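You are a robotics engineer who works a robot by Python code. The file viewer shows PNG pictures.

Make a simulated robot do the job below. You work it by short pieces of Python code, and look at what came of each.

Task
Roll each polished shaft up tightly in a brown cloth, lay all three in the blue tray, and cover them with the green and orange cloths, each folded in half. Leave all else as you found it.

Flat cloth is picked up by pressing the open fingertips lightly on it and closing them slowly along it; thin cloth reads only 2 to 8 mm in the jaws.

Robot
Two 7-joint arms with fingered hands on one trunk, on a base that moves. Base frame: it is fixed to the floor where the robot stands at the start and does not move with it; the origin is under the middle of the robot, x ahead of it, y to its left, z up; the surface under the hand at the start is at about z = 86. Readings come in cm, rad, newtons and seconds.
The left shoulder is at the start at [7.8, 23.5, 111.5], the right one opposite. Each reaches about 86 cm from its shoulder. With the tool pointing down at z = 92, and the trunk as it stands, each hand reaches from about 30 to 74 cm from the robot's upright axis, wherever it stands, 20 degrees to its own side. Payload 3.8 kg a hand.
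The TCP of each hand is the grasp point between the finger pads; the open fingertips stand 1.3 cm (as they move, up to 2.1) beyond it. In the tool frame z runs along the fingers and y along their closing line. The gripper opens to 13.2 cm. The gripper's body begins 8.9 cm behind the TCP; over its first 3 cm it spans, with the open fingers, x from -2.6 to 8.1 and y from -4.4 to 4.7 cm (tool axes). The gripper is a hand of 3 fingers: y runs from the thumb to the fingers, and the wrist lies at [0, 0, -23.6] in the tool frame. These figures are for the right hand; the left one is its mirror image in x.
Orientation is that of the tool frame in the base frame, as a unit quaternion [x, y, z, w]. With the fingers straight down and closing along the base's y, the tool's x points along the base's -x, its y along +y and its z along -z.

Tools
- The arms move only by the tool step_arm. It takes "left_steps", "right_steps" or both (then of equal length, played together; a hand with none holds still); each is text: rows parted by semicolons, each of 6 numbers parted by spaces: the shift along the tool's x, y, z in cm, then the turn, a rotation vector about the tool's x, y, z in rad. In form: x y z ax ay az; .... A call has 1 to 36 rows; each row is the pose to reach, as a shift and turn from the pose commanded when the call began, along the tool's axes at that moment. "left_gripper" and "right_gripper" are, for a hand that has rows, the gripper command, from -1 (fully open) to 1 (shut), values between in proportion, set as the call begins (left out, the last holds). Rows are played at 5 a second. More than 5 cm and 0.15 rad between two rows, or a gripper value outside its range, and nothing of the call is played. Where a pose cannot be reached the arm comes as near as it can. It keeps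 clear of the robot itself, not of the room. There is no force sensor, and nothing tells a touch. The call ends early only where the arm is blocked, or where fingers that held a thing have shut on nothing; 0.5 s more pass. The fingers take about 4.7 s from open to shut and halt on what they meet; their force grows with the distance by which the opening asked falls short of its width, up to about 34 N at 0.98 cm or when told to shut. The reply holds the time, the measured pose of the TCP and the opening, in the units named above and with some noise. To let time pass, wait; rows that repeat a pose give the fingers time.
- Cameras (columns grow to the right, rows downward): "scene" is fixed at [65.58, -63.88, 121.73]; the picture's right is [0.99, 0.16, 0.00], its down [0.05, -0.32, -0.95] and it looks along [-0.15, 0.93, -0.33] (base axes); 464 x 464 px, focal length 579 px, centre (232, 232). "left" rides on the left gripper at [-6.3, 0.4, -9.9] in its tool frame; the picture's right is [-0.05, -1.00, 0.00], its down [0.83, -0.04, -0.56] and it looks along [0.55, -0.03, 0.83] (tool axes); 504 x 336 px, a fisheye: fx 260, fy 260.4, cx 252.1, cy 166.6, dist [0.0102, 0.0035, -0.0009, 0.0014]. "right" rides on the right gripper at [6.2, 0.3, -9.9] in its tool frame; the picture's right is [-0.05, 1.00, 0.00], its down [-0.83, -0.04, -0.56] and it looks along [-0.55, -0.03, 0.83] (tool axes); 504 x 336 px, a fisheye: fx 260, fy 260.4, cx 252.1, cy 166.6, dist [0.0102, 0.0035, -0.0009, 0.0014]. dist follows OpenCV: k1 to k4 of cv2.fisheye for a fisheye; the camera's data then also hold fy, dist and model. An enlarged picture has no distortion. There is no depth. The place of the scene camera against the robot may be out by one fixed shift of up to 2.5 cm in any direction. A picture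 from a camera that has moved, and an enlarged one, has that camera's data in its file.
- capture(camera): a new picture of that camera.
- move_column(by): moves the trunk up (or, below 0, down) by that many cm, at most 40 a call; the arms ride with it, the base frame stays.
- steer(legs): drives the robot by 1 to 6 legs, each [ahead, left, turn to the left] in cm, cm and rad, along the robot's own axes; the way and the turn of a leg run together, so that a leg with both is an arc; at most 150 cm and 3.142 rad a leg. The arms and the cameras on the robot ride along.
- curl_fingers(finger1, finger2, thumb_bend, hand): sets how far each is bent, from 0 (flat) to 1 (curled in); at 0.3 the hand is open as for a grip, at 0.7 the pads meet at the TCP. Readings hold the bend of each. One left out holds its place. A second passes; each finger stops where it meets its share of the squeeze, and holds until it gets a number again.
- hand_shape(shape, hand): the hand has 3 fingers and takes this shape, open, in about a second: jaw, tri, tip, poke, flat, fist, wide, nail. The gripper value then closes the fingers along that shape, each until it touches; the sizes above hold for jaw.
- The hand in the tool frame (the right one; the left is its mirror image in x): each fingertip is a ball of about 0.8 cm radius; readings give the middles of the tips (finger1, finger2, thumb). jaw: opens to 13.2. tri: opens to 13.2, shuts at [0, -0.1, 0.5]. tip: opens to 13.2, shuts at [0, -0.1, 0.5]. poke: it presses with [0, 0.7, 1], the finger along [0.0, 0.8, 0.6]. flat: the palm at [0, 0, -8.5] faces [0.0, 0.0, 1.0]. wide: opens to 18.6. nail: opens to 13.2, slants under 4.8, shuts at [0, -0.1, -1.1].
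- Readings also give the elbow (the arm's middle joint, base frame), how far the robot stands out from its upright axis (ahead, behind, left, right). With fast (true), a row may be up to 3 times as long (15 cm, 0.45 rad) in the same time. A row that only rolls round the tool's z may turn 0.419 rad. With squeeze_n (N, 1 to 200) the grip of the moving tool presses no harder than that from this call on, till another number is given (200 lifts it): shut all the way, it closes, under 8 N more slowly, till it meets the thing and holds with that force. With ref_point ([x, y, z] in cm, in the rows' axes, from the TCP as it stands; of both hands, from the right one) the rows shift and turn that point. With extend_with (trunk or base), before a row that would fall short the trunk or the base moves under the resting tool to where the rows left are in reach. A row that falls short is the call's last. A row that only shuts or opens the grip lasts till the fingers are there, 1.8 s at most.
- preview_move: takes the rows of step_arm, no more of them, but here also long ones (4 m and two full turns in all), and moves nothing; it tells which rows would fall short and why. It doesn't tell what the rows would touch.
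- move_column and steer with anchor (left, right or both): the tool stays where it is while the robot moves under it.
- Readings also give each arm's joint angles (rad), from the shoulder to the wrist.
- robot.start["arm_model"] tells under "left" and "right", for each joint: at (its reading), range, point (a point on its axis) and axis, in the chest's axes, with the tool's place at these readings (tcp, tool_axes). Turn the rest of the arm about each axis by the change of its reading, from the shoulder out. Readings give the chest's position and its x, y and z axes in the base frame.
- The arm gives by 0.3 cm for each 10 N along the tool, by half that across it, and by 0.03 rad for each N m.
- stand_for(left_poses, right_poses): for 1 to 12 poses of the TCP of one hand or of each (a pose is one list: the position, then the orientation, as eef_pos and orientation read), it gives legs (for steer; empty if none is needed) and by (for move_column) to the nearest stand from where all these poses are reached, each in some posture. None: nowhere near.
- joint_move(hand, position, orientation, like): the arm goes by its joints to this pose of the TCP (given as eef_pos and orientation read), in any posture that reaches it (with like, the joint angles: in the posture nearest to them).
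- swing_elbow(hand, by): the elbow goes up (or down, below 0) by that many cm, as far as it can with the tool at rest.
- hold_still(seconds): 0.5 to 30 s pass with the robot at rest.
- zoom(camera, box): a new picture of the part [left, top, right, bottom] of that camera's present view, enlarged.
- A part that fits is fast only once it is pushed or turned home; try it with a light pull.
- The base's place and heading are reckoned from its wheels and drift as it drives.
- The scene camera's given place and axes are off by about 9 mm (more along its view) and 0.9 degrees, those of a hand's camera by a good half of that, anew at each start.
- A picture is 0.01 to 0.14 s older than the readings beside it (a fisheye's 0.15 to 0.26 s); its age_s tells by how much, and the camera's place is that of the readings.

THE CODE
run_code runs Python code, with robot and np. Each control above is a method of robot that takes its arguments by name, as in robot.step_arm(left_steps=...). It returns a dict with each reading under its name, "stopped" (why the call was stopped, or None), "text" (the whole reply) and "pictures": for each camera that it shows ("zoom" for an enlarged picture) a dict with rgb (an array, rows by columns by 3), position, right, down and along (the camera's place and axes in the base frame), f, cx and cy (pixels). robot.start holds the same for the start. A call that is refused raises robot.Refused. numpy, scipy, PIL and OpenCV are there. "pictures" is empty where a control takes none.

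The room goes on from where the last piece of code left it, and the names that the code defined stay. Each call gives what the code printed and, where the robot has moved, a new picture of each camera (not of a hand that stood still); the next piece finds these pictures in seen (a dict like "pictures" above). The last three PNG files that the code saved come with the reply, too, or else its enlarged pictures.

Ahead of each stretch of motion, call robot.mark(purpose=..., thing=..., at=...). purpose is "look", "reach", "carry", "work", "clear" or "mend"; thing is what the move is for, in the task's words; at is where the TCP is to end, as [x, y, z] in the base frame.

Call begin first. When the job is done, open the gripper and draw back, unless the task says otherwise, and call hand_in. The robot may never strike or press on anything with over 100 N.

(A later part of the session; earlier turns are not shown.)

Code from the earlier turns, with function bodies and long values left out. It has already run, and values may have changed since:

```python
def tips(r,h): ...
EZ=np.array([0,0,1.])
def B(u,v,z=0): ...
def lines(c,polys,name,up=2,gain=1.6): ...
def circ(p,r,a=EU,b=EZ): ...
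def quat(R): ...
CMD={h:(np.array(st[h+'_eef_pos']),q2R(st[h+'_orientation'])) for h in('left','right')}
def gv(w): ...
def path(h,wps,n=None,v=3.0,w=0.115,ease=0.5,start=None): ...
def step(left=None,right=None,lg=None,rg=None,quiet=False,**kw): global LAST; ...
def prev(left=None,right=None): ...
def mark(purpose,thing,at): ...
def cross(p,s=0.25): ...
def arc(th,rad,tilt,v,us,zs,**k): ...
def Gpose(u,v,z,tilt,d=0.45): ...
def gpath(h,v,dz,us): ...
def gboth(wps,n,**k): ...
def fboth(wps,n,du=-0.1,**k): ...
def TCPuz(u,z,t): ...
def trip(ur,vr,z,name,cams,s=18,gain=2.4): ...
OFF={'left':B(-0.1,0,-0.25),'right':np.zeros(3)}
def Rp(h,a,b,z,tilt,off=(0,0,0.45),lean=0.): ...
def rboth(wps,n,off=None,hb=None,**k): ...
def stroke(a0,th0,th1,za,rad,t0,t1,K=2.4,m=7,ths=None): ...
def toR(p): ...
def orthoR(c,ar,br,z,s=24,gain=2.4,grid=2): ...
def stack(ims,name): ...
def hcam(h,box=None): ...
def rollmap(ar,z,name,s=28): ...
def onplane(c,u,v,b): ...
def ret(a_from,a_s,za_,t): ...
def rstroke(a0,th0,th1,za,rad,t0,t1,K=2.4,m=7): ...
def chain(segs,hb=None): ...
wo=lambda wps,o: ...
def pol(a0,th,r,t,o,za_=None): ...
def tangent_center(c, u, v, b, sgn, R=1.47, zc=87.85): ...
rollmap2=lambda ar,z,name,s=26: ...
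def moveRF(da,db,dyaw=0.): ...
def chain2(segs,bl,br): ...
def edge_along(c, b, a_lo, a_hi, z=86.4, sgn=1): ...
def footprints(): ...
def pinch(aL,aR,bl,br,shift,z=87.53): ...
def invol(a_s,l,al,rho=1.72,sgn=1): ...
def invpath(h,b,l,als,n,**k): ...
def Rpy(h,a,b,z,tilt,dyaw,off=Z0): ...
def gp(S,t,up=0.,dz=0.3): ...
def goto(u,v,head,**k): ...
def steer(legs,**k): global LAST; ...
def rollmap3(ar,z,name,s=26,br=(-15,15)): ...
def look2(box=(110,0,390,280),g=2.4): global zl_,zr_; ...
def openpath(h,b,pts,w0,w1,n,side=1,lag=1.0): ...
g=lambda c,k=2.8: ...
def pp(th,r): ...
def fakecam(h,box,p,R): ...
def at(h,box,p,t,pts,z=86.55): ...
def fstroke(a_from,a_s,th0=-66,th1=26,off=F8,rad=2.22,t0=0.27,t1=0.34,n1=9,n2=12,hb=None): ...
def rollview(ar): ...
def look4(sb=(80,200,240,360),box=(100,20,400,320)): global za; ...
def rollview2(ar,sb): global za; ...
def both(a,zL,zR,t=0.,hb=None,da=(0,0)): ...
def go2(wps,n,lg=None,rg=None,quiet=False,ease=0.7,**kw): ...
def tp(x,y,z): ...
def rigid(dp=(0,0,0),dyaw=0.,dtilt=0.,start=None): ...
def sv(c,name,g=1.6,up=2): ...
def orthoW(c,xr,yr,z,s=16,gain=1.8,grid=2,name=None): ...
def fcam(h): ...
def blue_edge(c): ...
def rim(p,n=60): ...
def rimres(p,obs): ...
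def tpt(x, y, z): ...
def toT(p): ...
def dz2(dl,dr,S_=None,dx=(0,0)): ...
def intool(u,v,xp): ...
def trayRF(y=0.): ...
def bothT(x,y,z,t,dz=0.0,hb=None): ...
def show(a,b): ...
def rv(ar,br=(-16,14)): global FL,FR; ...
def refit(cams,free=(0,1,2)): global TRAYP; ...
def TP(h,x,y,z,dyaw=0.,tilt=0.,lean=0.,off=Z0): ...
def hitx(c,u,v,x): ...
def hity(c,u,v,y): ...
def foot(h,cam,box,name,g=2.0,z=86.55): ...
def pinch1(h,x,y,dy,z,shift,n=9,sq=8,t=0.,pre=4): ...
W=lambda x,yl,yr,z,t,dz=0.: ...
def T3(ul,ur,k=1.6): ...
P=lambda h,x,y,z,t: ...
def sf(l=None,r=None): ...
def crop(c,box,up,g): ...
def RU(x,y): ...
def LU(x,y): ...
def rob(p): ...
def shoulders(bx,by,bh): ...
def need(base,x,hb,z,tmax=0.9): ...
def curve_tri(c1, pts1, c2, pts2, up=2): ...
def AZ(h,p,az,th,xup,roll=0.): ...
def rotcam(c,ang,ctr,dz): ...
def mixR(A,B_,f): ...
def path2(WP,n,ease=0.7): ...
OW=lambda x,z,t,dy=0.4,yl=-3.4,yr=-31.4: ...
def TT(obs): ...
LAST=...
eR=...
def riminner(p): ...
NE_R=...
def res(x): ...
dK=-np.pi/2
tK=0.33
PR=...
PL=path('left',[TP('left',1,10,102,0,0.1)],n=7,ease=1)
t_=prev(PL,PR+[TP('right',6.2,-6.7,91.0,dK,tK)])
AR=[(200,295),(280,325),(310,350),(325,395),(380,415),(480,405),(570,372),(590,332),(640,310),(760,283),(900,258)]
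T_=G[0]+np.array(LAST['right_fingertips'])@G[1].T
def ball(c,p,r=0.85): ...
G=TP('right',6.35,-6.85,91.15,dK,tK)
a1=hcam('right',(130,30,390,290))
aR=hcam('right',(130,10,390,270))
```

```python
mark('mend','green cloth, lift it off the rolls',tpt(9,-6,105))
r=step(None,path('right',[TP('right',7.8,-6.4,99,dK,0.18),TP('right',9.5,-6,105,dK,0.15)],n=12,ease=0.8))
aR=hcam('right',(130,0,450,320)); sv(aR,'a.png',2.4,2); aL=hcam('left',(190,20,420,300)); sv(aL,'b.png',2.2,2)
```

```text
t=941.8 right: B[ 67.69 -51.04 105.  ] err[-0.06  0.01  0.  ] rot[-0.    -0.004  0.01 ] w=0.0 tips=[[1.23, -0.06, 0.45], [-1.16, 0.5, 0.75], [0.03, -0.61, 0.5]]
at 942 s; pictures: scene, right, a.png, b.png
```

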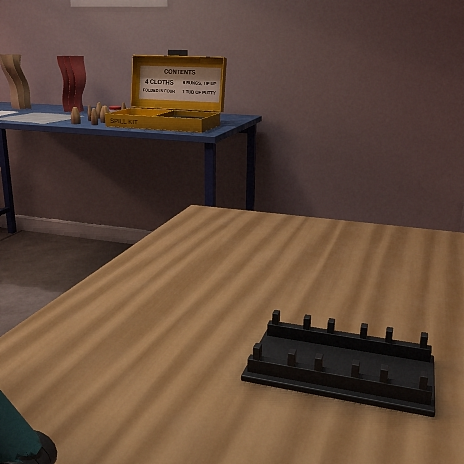

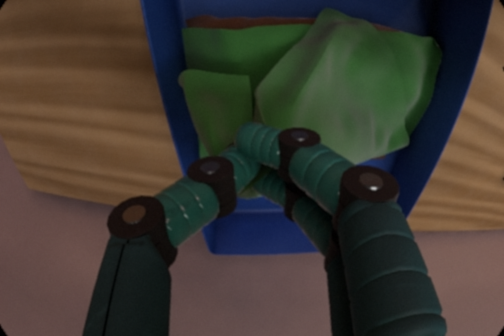

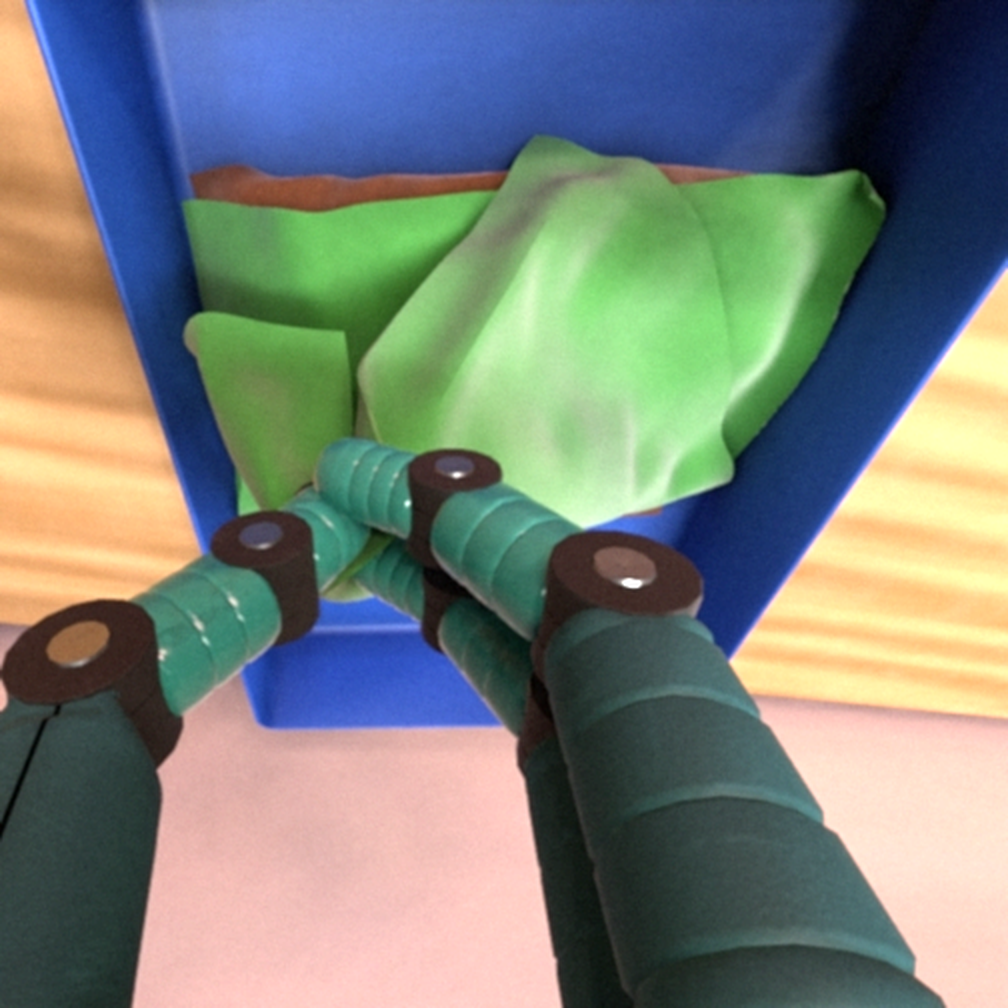

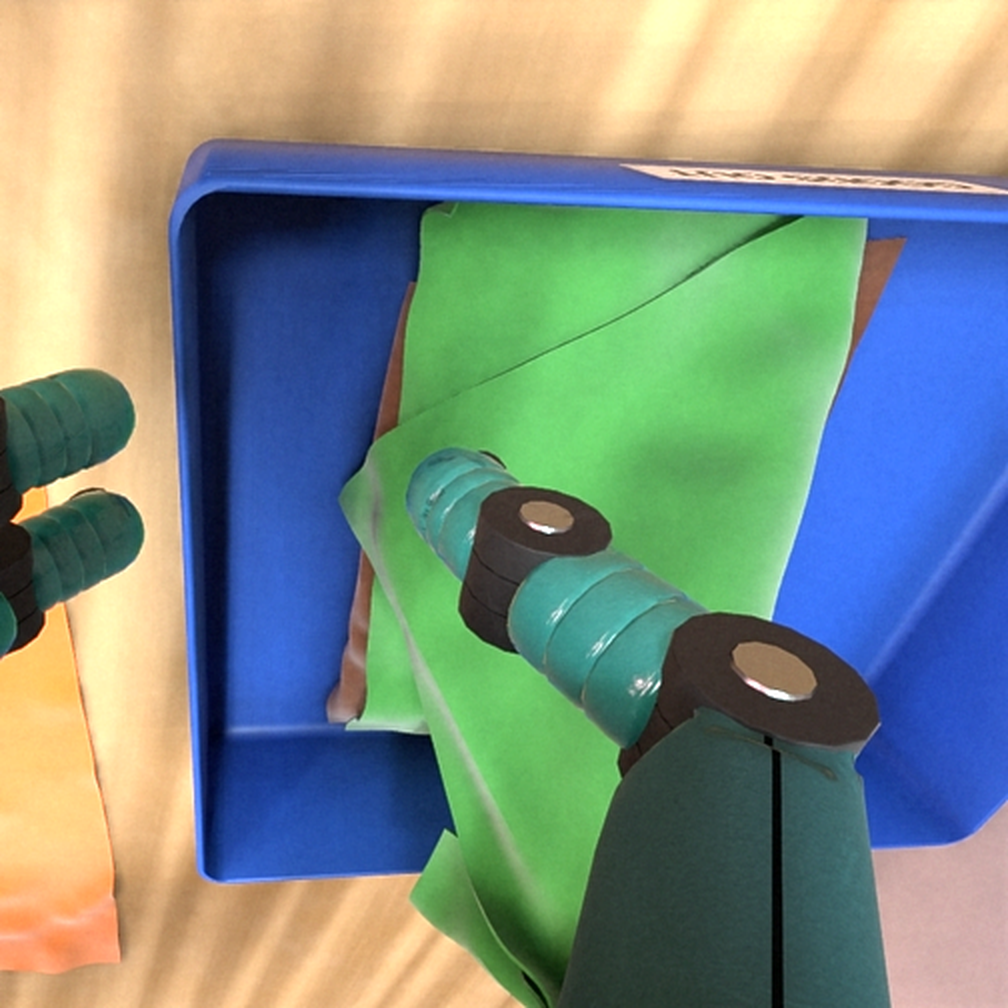

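```python
mark('mend','green cloth, its left corner',tpt(7,-2,102))
PR=path('right',[TP('right',10,-5,112,dK,0.2),TP('right',9.5,-4,119,dK,0.3)],n=16,ease=0.8)
PL=path('left',[AZ('left',(-6,7,105),-0.6,1.15,1)],n=16,ease=0.8)
t_=prev(PL+[AZ('left',(7,-2,102),-0.5,1.2,1)],PR)
if 'every row is in reach' in t_:
    r=step(PL,PR,lg=gv(4))
    aR=hcam('right',(130,0,400,270)); sv(aR,'a.png',2.4,2); aL=hcam('left',(84,0,420,336)); sv(aL,'b.png',2.2,2)
```

```text
left hand would fall short: row 15, 16 (row 15: joint 4 at its end (1 is at the shoulder); short by 0.4 cm and 0.07 rad; another posture of the arm reaches the last pose; with extend_with the robot looks for a place from which the rows are in reach)
at 942 s; pictures: scene
```

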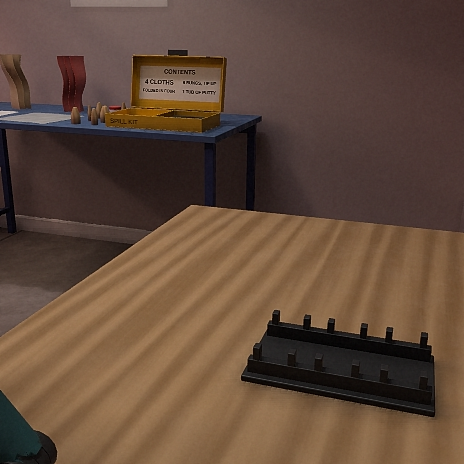

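```python
PL=path('left',[AZ('left',(-2,5.5,105.5),-0.7,1.08,1)],n=16,ease=0.8)
t_=prev(PL+[AZ('left',(7,-2,102),-0.5,1.2,1)],PR)
if 'every row is in reach' in t_:
    r=step(PL,PR,lg=gv(4))
    aR=hcam('right',(130,0,400,270)); sv(aR,'a.png',2.4,2); aL=hcam('left',(84,0,420,336)); sv(aL,'b.png',2.2,2)
```

```text
every row is in reach
t=945.6 left: B[ 54.06 -42.19 105.23] err[ 0.06  0.04 -0.02] rot[-0.004  0.002  0.002] w=4.09 tips=[[-1.23, 2.79, 0.53], [1.23, 2.85, 0.56], [-0.03, -2.88, 0.37]]
t=945.6 right: B[ 67.33 -49.11 119.01] err[-0.01 -0.02  0.01] rot[0.002 0.003 0.003] w=0.0 tips=[[1.23, -0.06, 0.45], [-1.21, 0.55, 0.76], [0.02, -0.55, 0.47]]
at 946 s; pictures: scene, right, left, a.png, b.png
```

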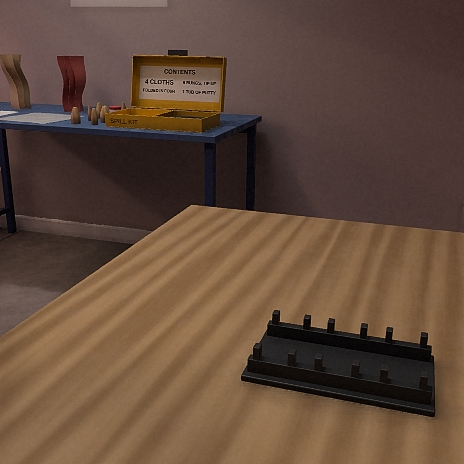

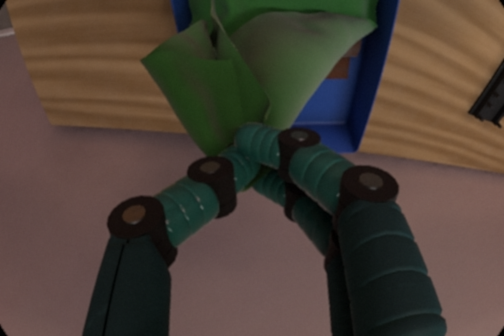

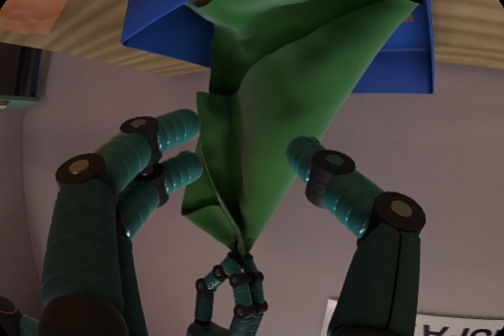

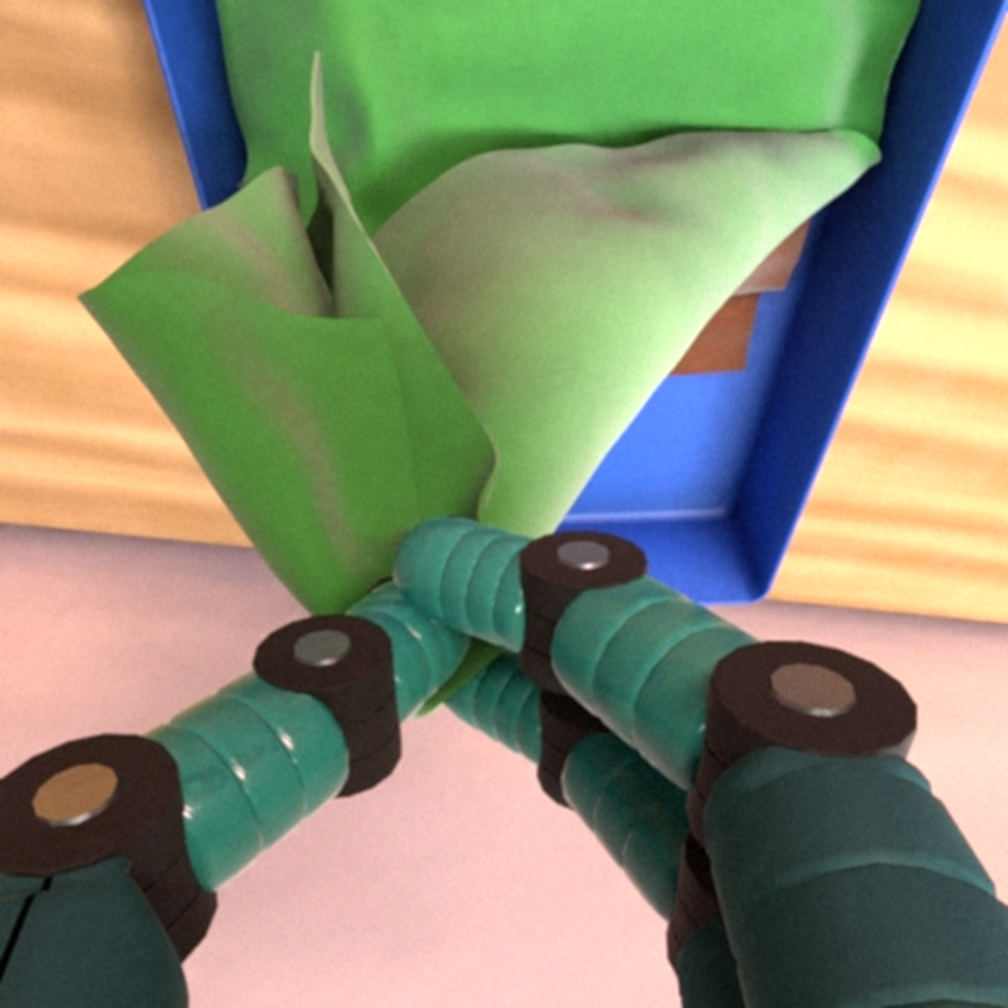

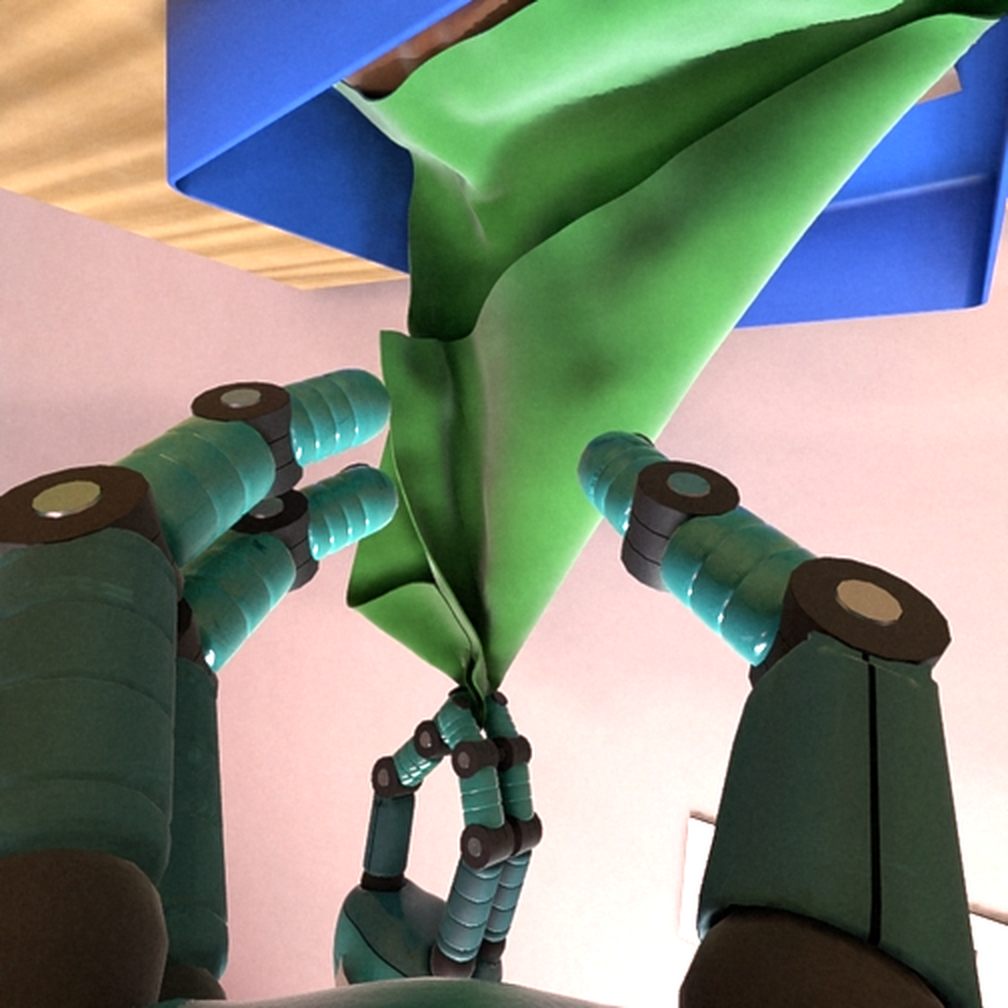

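```python
print('corner',TT([(aR,317,51,2),(aL,382,331,2)]))
print('right corner',TT([(aR,383,319,2),(aL,432,583,2)]))
E1=[(317,51),(312,100),(310,150),(340,200),(400,290),(495,460)]
E2=[(382,331),(386,380),(392,450),(410,510),(440,590),(475,660)]
_=curve_tri(aL,E2,aR,E1)
S1=[(317,51),(323,120),(328,160),(322,200),(345,240),(380,228),(470,158),(600,145),(860,135)]
_=curve_tri(aL,[(410,337),(450,340),(475,330),(505,270),(600,205)],aR,S1)
for az_ in(0,-0.15,-0.3): 
    print(az_); prev([AZ('left',(1,-3,103),az_,1.1,1),AZ('left',(6,-5,102),az_,1.1,1)])
```

```text
corner (array([  5.9 ,  -7.47, 100.27]), array([0.28, 0.28]))
right corner (array([  7.67,  -5.31, 111.94]), array([0.35, 0.35]))
(382, 331) [  5.9   -7.47 100.27] 0.28 [317.  51.]
(386, 380) [  5.6   -7.03 102.47] 0.09 [317.  51.]
(392, 450) [  5.72  -6.75 105.59] 0.0 [313.  90.]
(410, 510) [  6.56  -6.33 108.36] 0.0 [325. 175.]
(440, 590) [  7.22  -4.77 111.98] 0.02 [395. 282.]
(475, 660) [  8.28  -3.32 115.27] 0.03 [479. 432.]
(410, 337) [  7.11  -7.36 100.29] 0.0 [321.  94.]
(450, 340) [10.21 -7.77 99.9 ] 0.0 [326. 207.]
(475, 330) [11.5  -7.23 99.2 ] 0.01 [349. 238.]
(505, 270) [11.87 -5.69 96.26] 0.0 [399. 213.]
(600, 205) [10.52  0.39 94.77] 0.02 [562. 149.]
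0
every row is in reach
-0.15
every row is in reach
-0.3
every row is in reach
at 946 s; pictures: scene
```

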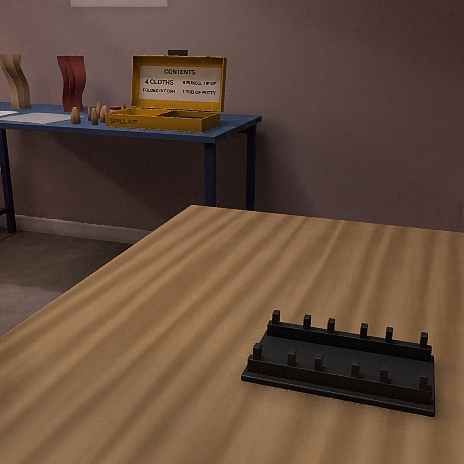

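```python
azl,thl=-0.12,1.12
G=AZ('left',(7.35,-7.0,103.4),azl,thl,1); zt=G[1][:,2]
PL=path('left',[(G[0]-7.5*zt+np.array([0,2.5,0]),mixR(CMD['left'][1],G[1],0.8)),(G[0]-4.0*zt,G[1])],n=9,ease=0.8)
t_=prev(PL+[G])
if 'every row is in reach' in t_:
    r=step(PL,lg=gv(3.0))
    bL=hcam('left',(130,20,370,260)); sv(bL,'a.png',2.4,2); bR=hcam('right',(150,0,290,140)); sv(bR,'b.png',2.4,2)
```

```text
every row is in reach
t=948.8 left: B[ 62.16 -52.79 104.88] err[-0.03  0.02 -0.01] rot[0.002 0.002 0.   ] w=2.96 tips=[[-1.25, 2.2, 0.51], [1.23, 2.28, 0.51], [0.01, -2.42, 0.34]]
at 949 s; pictures: scene, left, a.png, b.png
```

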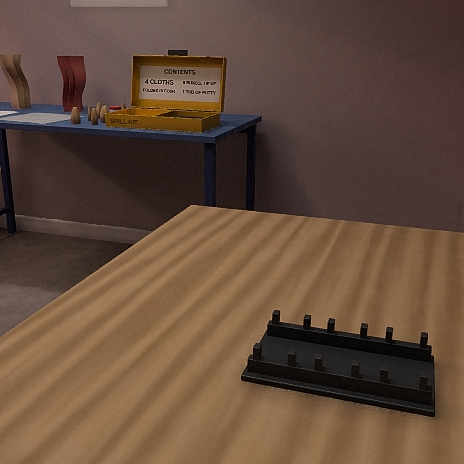

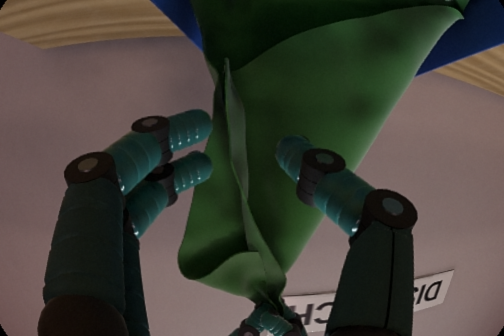

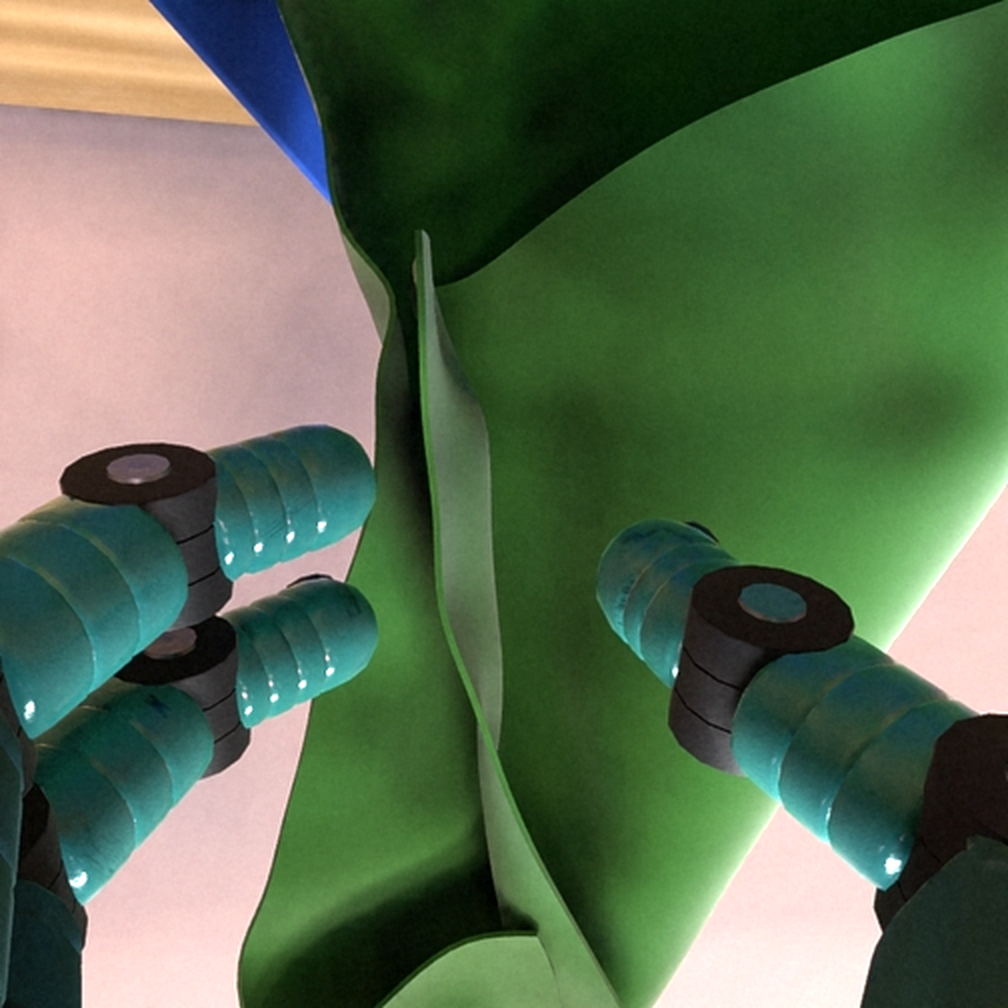

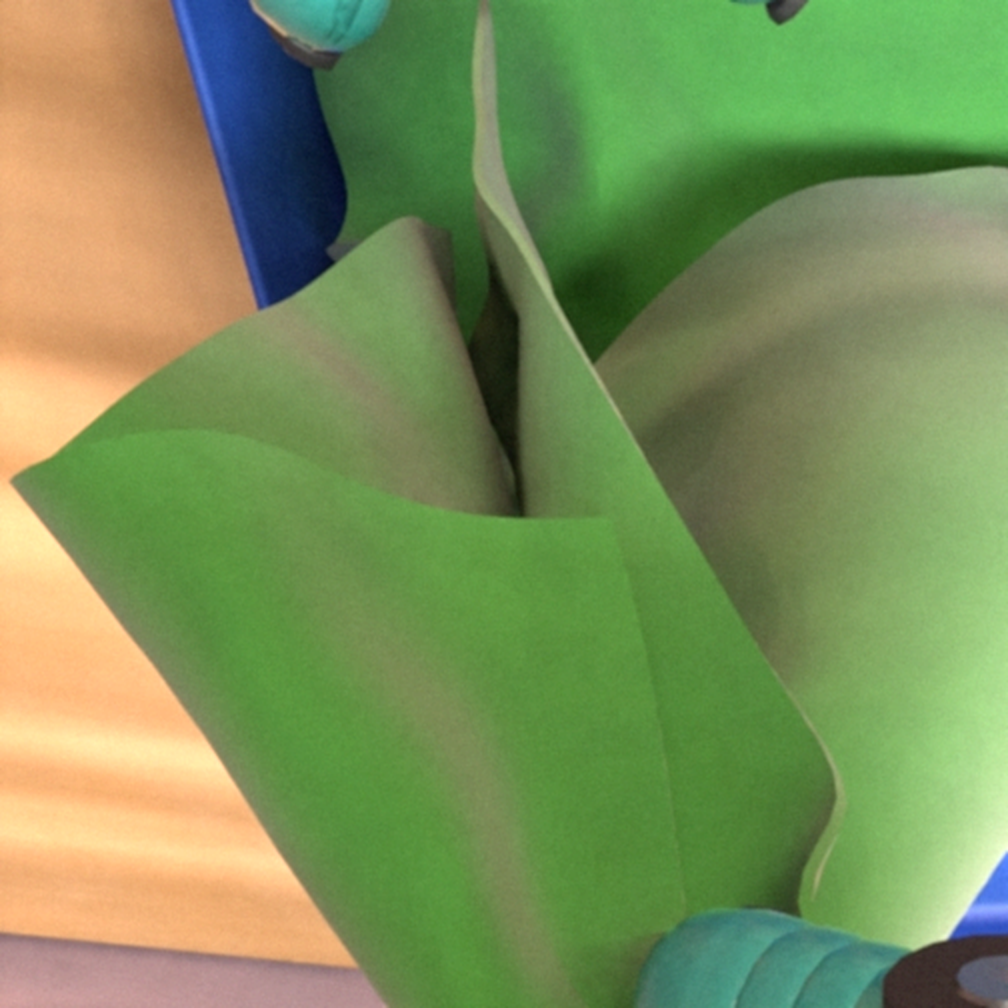

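```python
Q=curve_tri(bL,[(388,310),(378,380),(372,480),(345,590),(310,700)],bR,[(450,232),(410,218),(370,235),(310,285),(240,322),(150,375),(60,452)])
print('corner',TT([(bL,421,231,2),(aL,382,331,2)]))
xm_=min(Q[1:4,0]); xg=min(7.35,xm_-1.7); print(xm_,xg)
if xg>6.7:
    G=AZ('left',(xg,-7.1,103.4),azl,thl,1)
    r=step(path('left',[G],n=5,ease=1))
    r=step([G]*8,lg=1,squeeze_n=10)
    bL=hcam('left',(130,20,370,260)); sv(bL,'a.png',2.4,2); bR=hcam('right',(150,0,290,140)); sv(bR,'b.png',2.4,2)
```

```text
(388, 310) [  8.9   -9.29 100.61] 0.0 [385. 229.]
(378, 380) [  8.64  -9.37 101.89] 0.0 [362. 241.]
(372, 480) [  8.29  -9.34 103.7 ] 0.0 [338. 262.]
(345, 590) [  8.04  -9.71 105.71] 0.01 [278. 302.]
(310, 700) [  7.79 -10.26 107.75] 0.0 [191. 351.]
corner (array([  6.04,  -8.11, 100.08]), array([0.07, 0.07]))
8.03658324690589 6.33658324690589
at 949 s; pictures: none, as the robot has not moved
```

```python
G=AZ('left',(7.1,-6.55,103.3),azl,thl,1)
r=step(path('left',[(G[0]-2.5*G[1][:,2],G[1]),G],n=6,ease=1))
bR0=hcam('right',(150,0,290,140)); sv(bR0,'c.png',2.4,2)
G2=AZ('left',(7.15,-6.9,103.3),azl,thl,1)
r=step([G]*2+[G2]*6,lg=1,squeeze_n=10)
bL=hcam('left',(130,20,370,260)); sv(bL,'a.png',2.4,2); bR=hcam('right',(150,0,290,140)); sv(bR,'b.png',2.4,2)
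```

```text
t=950.6 left: B[ 65.56 -52.09 103.02] err[ 0.13  0.   -0.03] rot[0.002 0.002 0.   ] w=2.96 tips=[[-1.25, 2.2, 0.51], [1.23, 2.28, 0.51], [0.01, -2.42, 0.34]]
t=954.0 left: B[ 65.65 -52.38 103.09] err[0.1  0.04 0.04] rot[ 0.002 -0.    -0.002] w=0.0 tips=[[-1.29, 0.31, 0.48], [1.2, 0.28, 0.59], [0.04, -0.65, 0.38]]
at 954 s; pictures: scene, left, c.png, a.png, b.png
```

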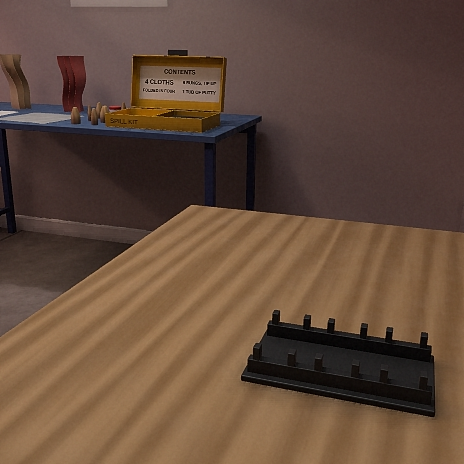

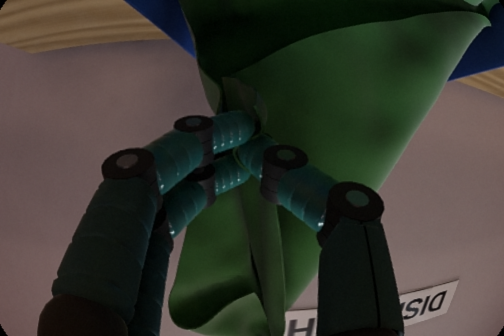

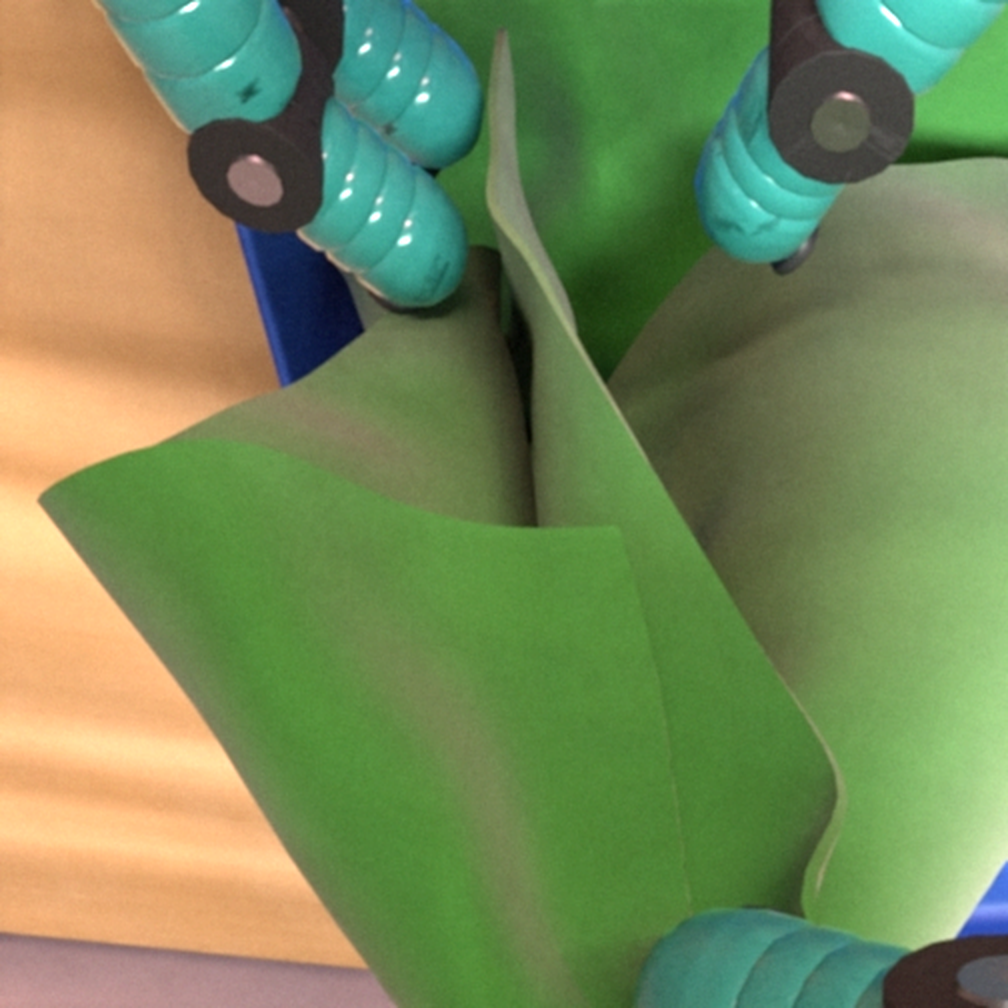

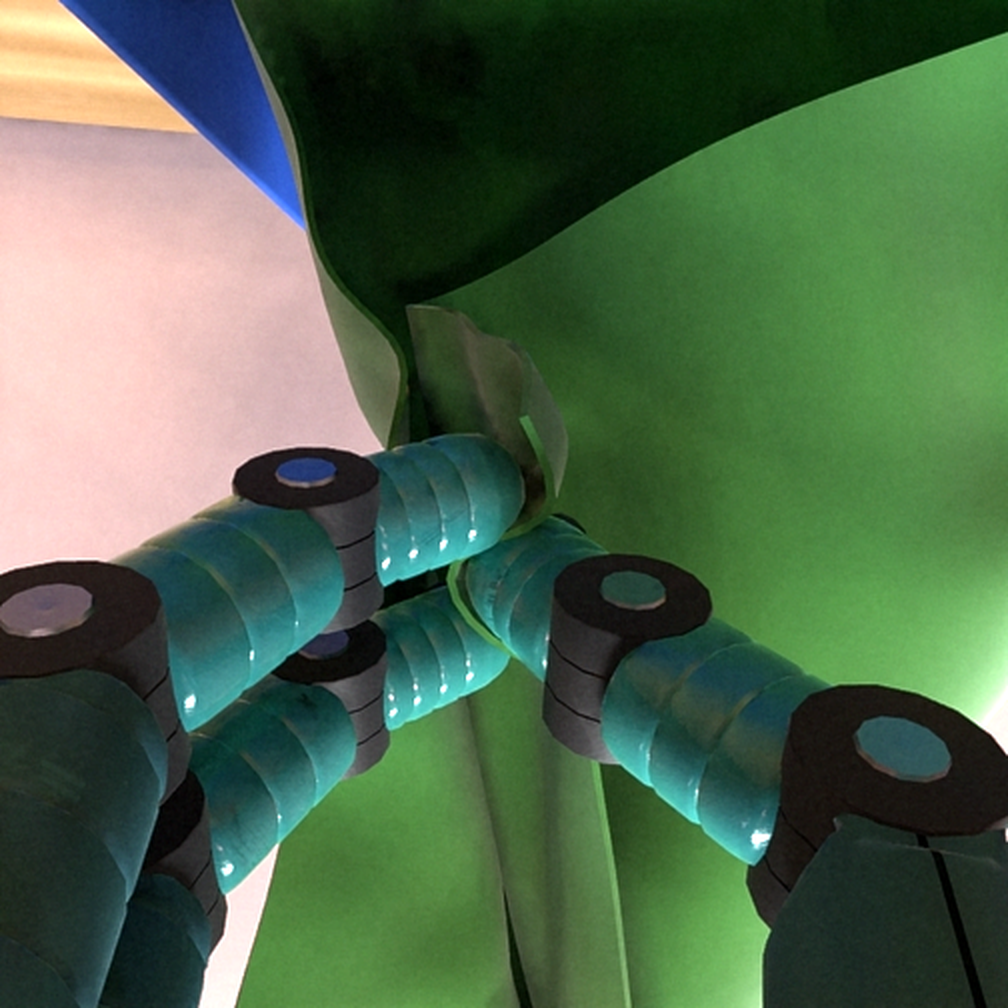

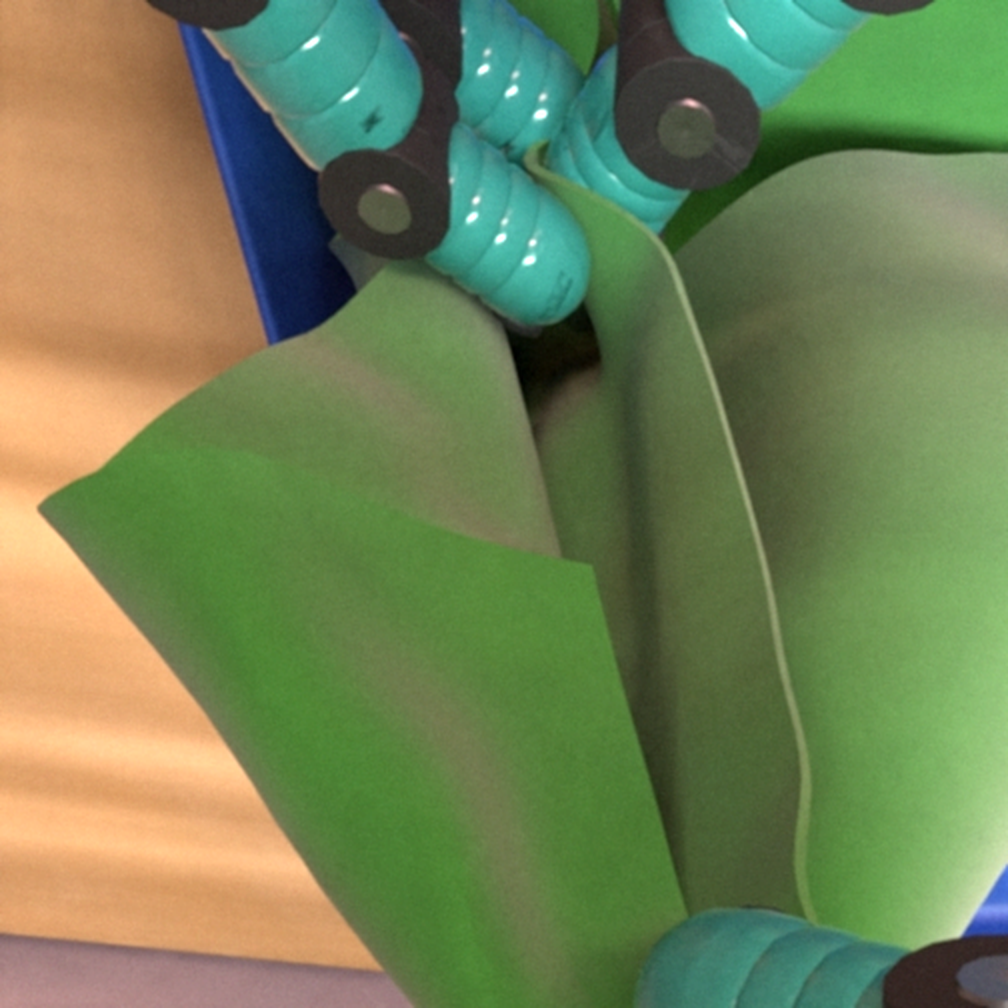

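```python
mark('mend','green cloth, lift it off the rolls',tpt(9,1.5,126))
EL_=TP('left',10,9.6,125,0,0.55); RL0=CMD['left'][1]
WP=[((tpt(7.2,1,107.5)+OFF['left'],mixR(RL0,EL_[1],0.3)),TP('right',9.6,-4.8,120,dK+0.15,0.35)),
    ((tpt(8.5,7.3,115.5)+OFF['left'],mixR(RL0,EL_[1],0.68)),TP('right',9.8,-5.5,122,dK+0.45,0.44)),(EL_,TP('right',10,-6,125,dK+0.8,0.55))]
PL,PR=path2(WP,22)
print([round(float(np.linalg.norm(a[0]-b[0])),1) for a,b in zip(PL,PR)])
t_=prev(PL,PR)
if 'every row is in reach' in t_:
    r=step(PL,PR)
    cl=hcam('left',(50,0,386,336)); sv(cl,'a.png',2.0,2); cr=hcam('right',(120,0,456,336)); sv(cr,'b.png',2.2,2)
```

```text
[16.2, 15.8, 15.5, 15.1, 14.8, 14.5, 14.3, 14.2, 14.1, 14.1, 14.2, 14.3, 14.4, 14.6, 14.7, 14.8, 15.0, 15.2, 15.3, 15.4, 15.6, 15.6]
every row is in reach
t=958.8 left: B[ 64.93 -35.75 124.78] err[ 0.07 -0.05  0.03] rot[-0.001 -0.    -0.003] w=0.0 tips=[[-1.25, 0.19, 0.57], [1.2, 0.28, 0.59], [0.04, -0.65, 0.38]]
t=958.8 right: B[ 68.14 -50.8  125.04] err[-0.1   0.14  0.04] rot[0.    0.003 0.009] w=0.0 tips=[[1.23, -0.06, 0.45], [-1.21, 0.55, 0.76], [0.02, -0.55, 0.47]]
at 960 s; pictures: scene, right, left, a.png, b.png
```

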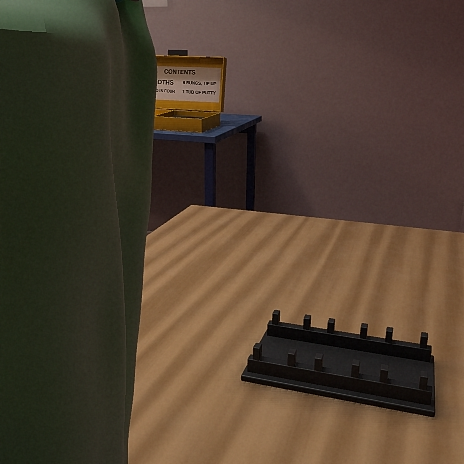

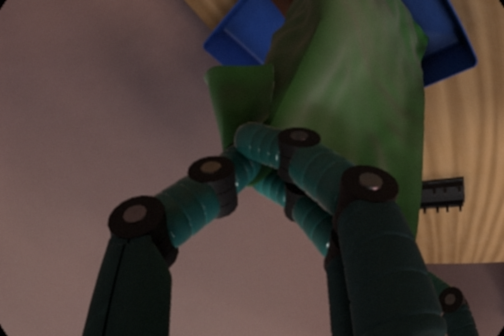

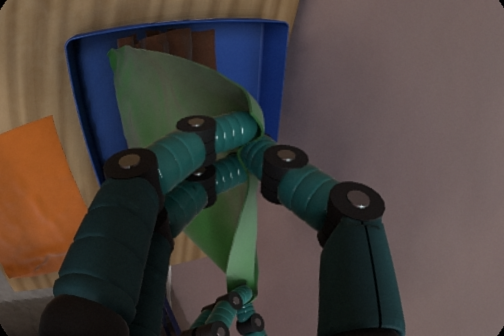

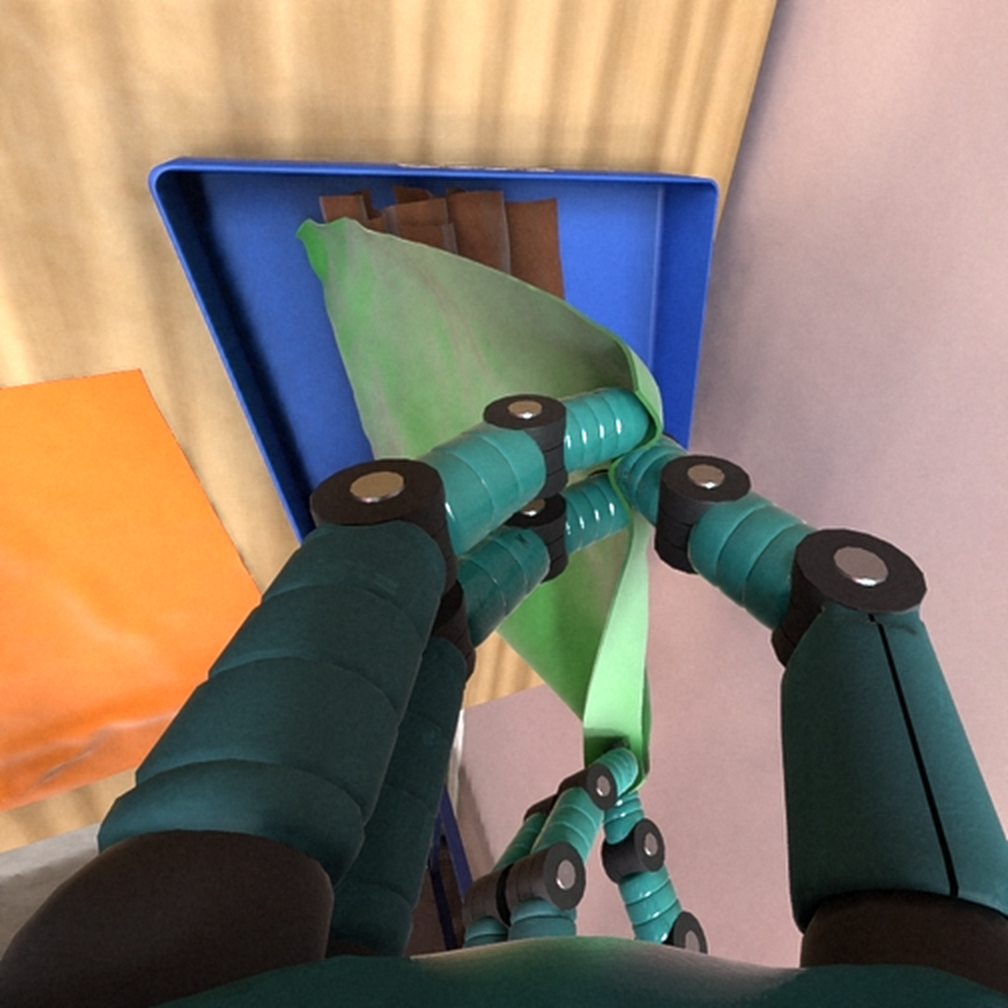

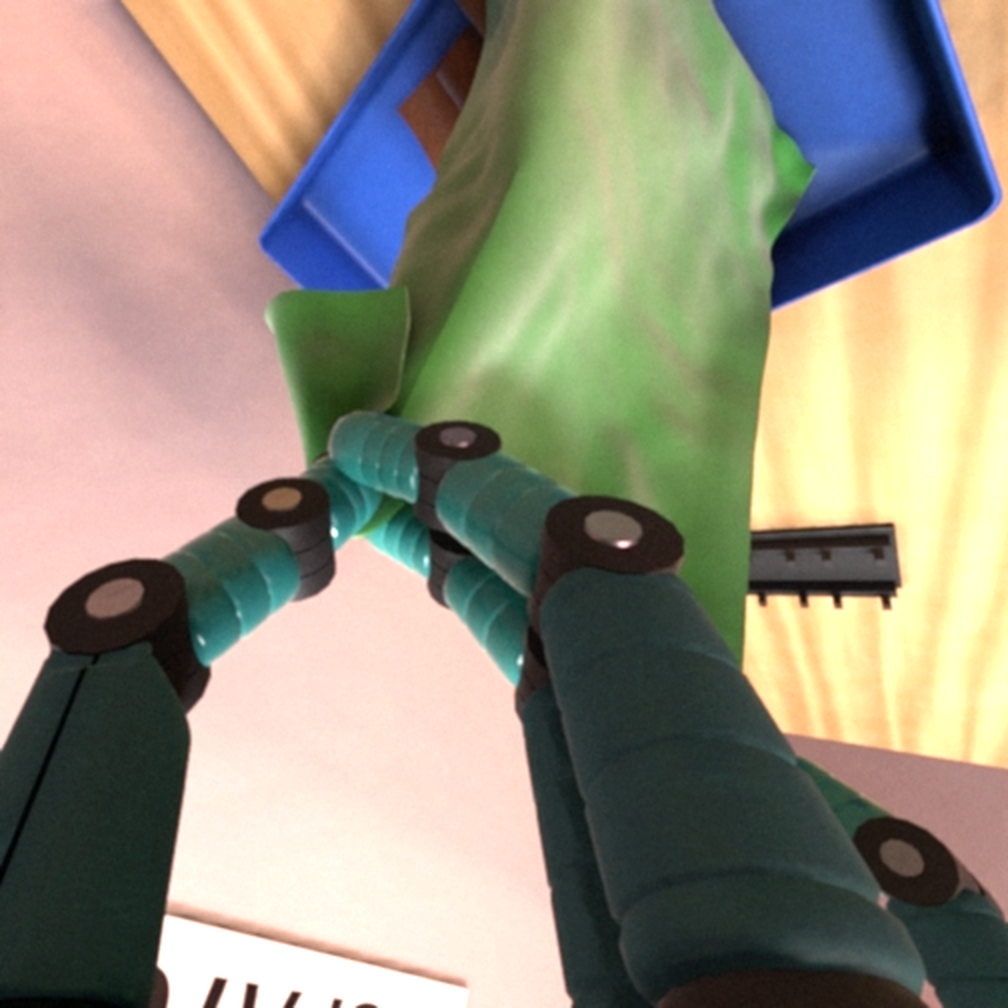

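```python
mark('mend','green cloth, set it aside flat on the bench',B(21,-15,89))
PL,PR=path2([(TP('left',9.5,9.6,131,0,0.7),TP('right',9.5,-6,131,dK+0.8,0.7)),(TP('left',9,9.6,137.5,0,0.88),TP('right',9,-6,137.5,dK+0.8,0.88))],14)
t_=prev(PL,PR)
if 'every row is in reach' in t_:
    r=step(PL,PR)
    cl=hcam('left',(0,0,336,336)); sv(cl,'a.png',2.0,2); cr=hcam('right',(168,0,504,336)); sv(cr,'b.png',2.2,2)
    print(r['left_joint angles'],r['right_joint angles'])
```

```text
every row is in reach
t=962.7 left: B[ 63.9  -35.96 137.23] err[ 0.02 -0.05 -0.02] rot[-0.    -0.003 -0.008] w=0.0 tips=[[-1.25, 0.19, 0.57], [1.2, 0.28, 0.59], [0.04, -0.65, 0.38]]
t=962.7 right: B[ 67.13 -51.07 137.58] err[-0.14  0.08  0.08] rot[0.008 0.003 0.008] w=0.0 tips=[[1.23, -0.06, 0.45], [-1.21, 0.55, 0.76], [0.02, -0.55, 0.47]]
[2.557, 0.81, -1.056, 1.117, -1.902, 1.716, 0.796] [2.737, 0.777, -1.41, 1.04, 1.499, -1.546, -1.532]
at 964 s; pictures: scene, right, left, a.png, b.png
```

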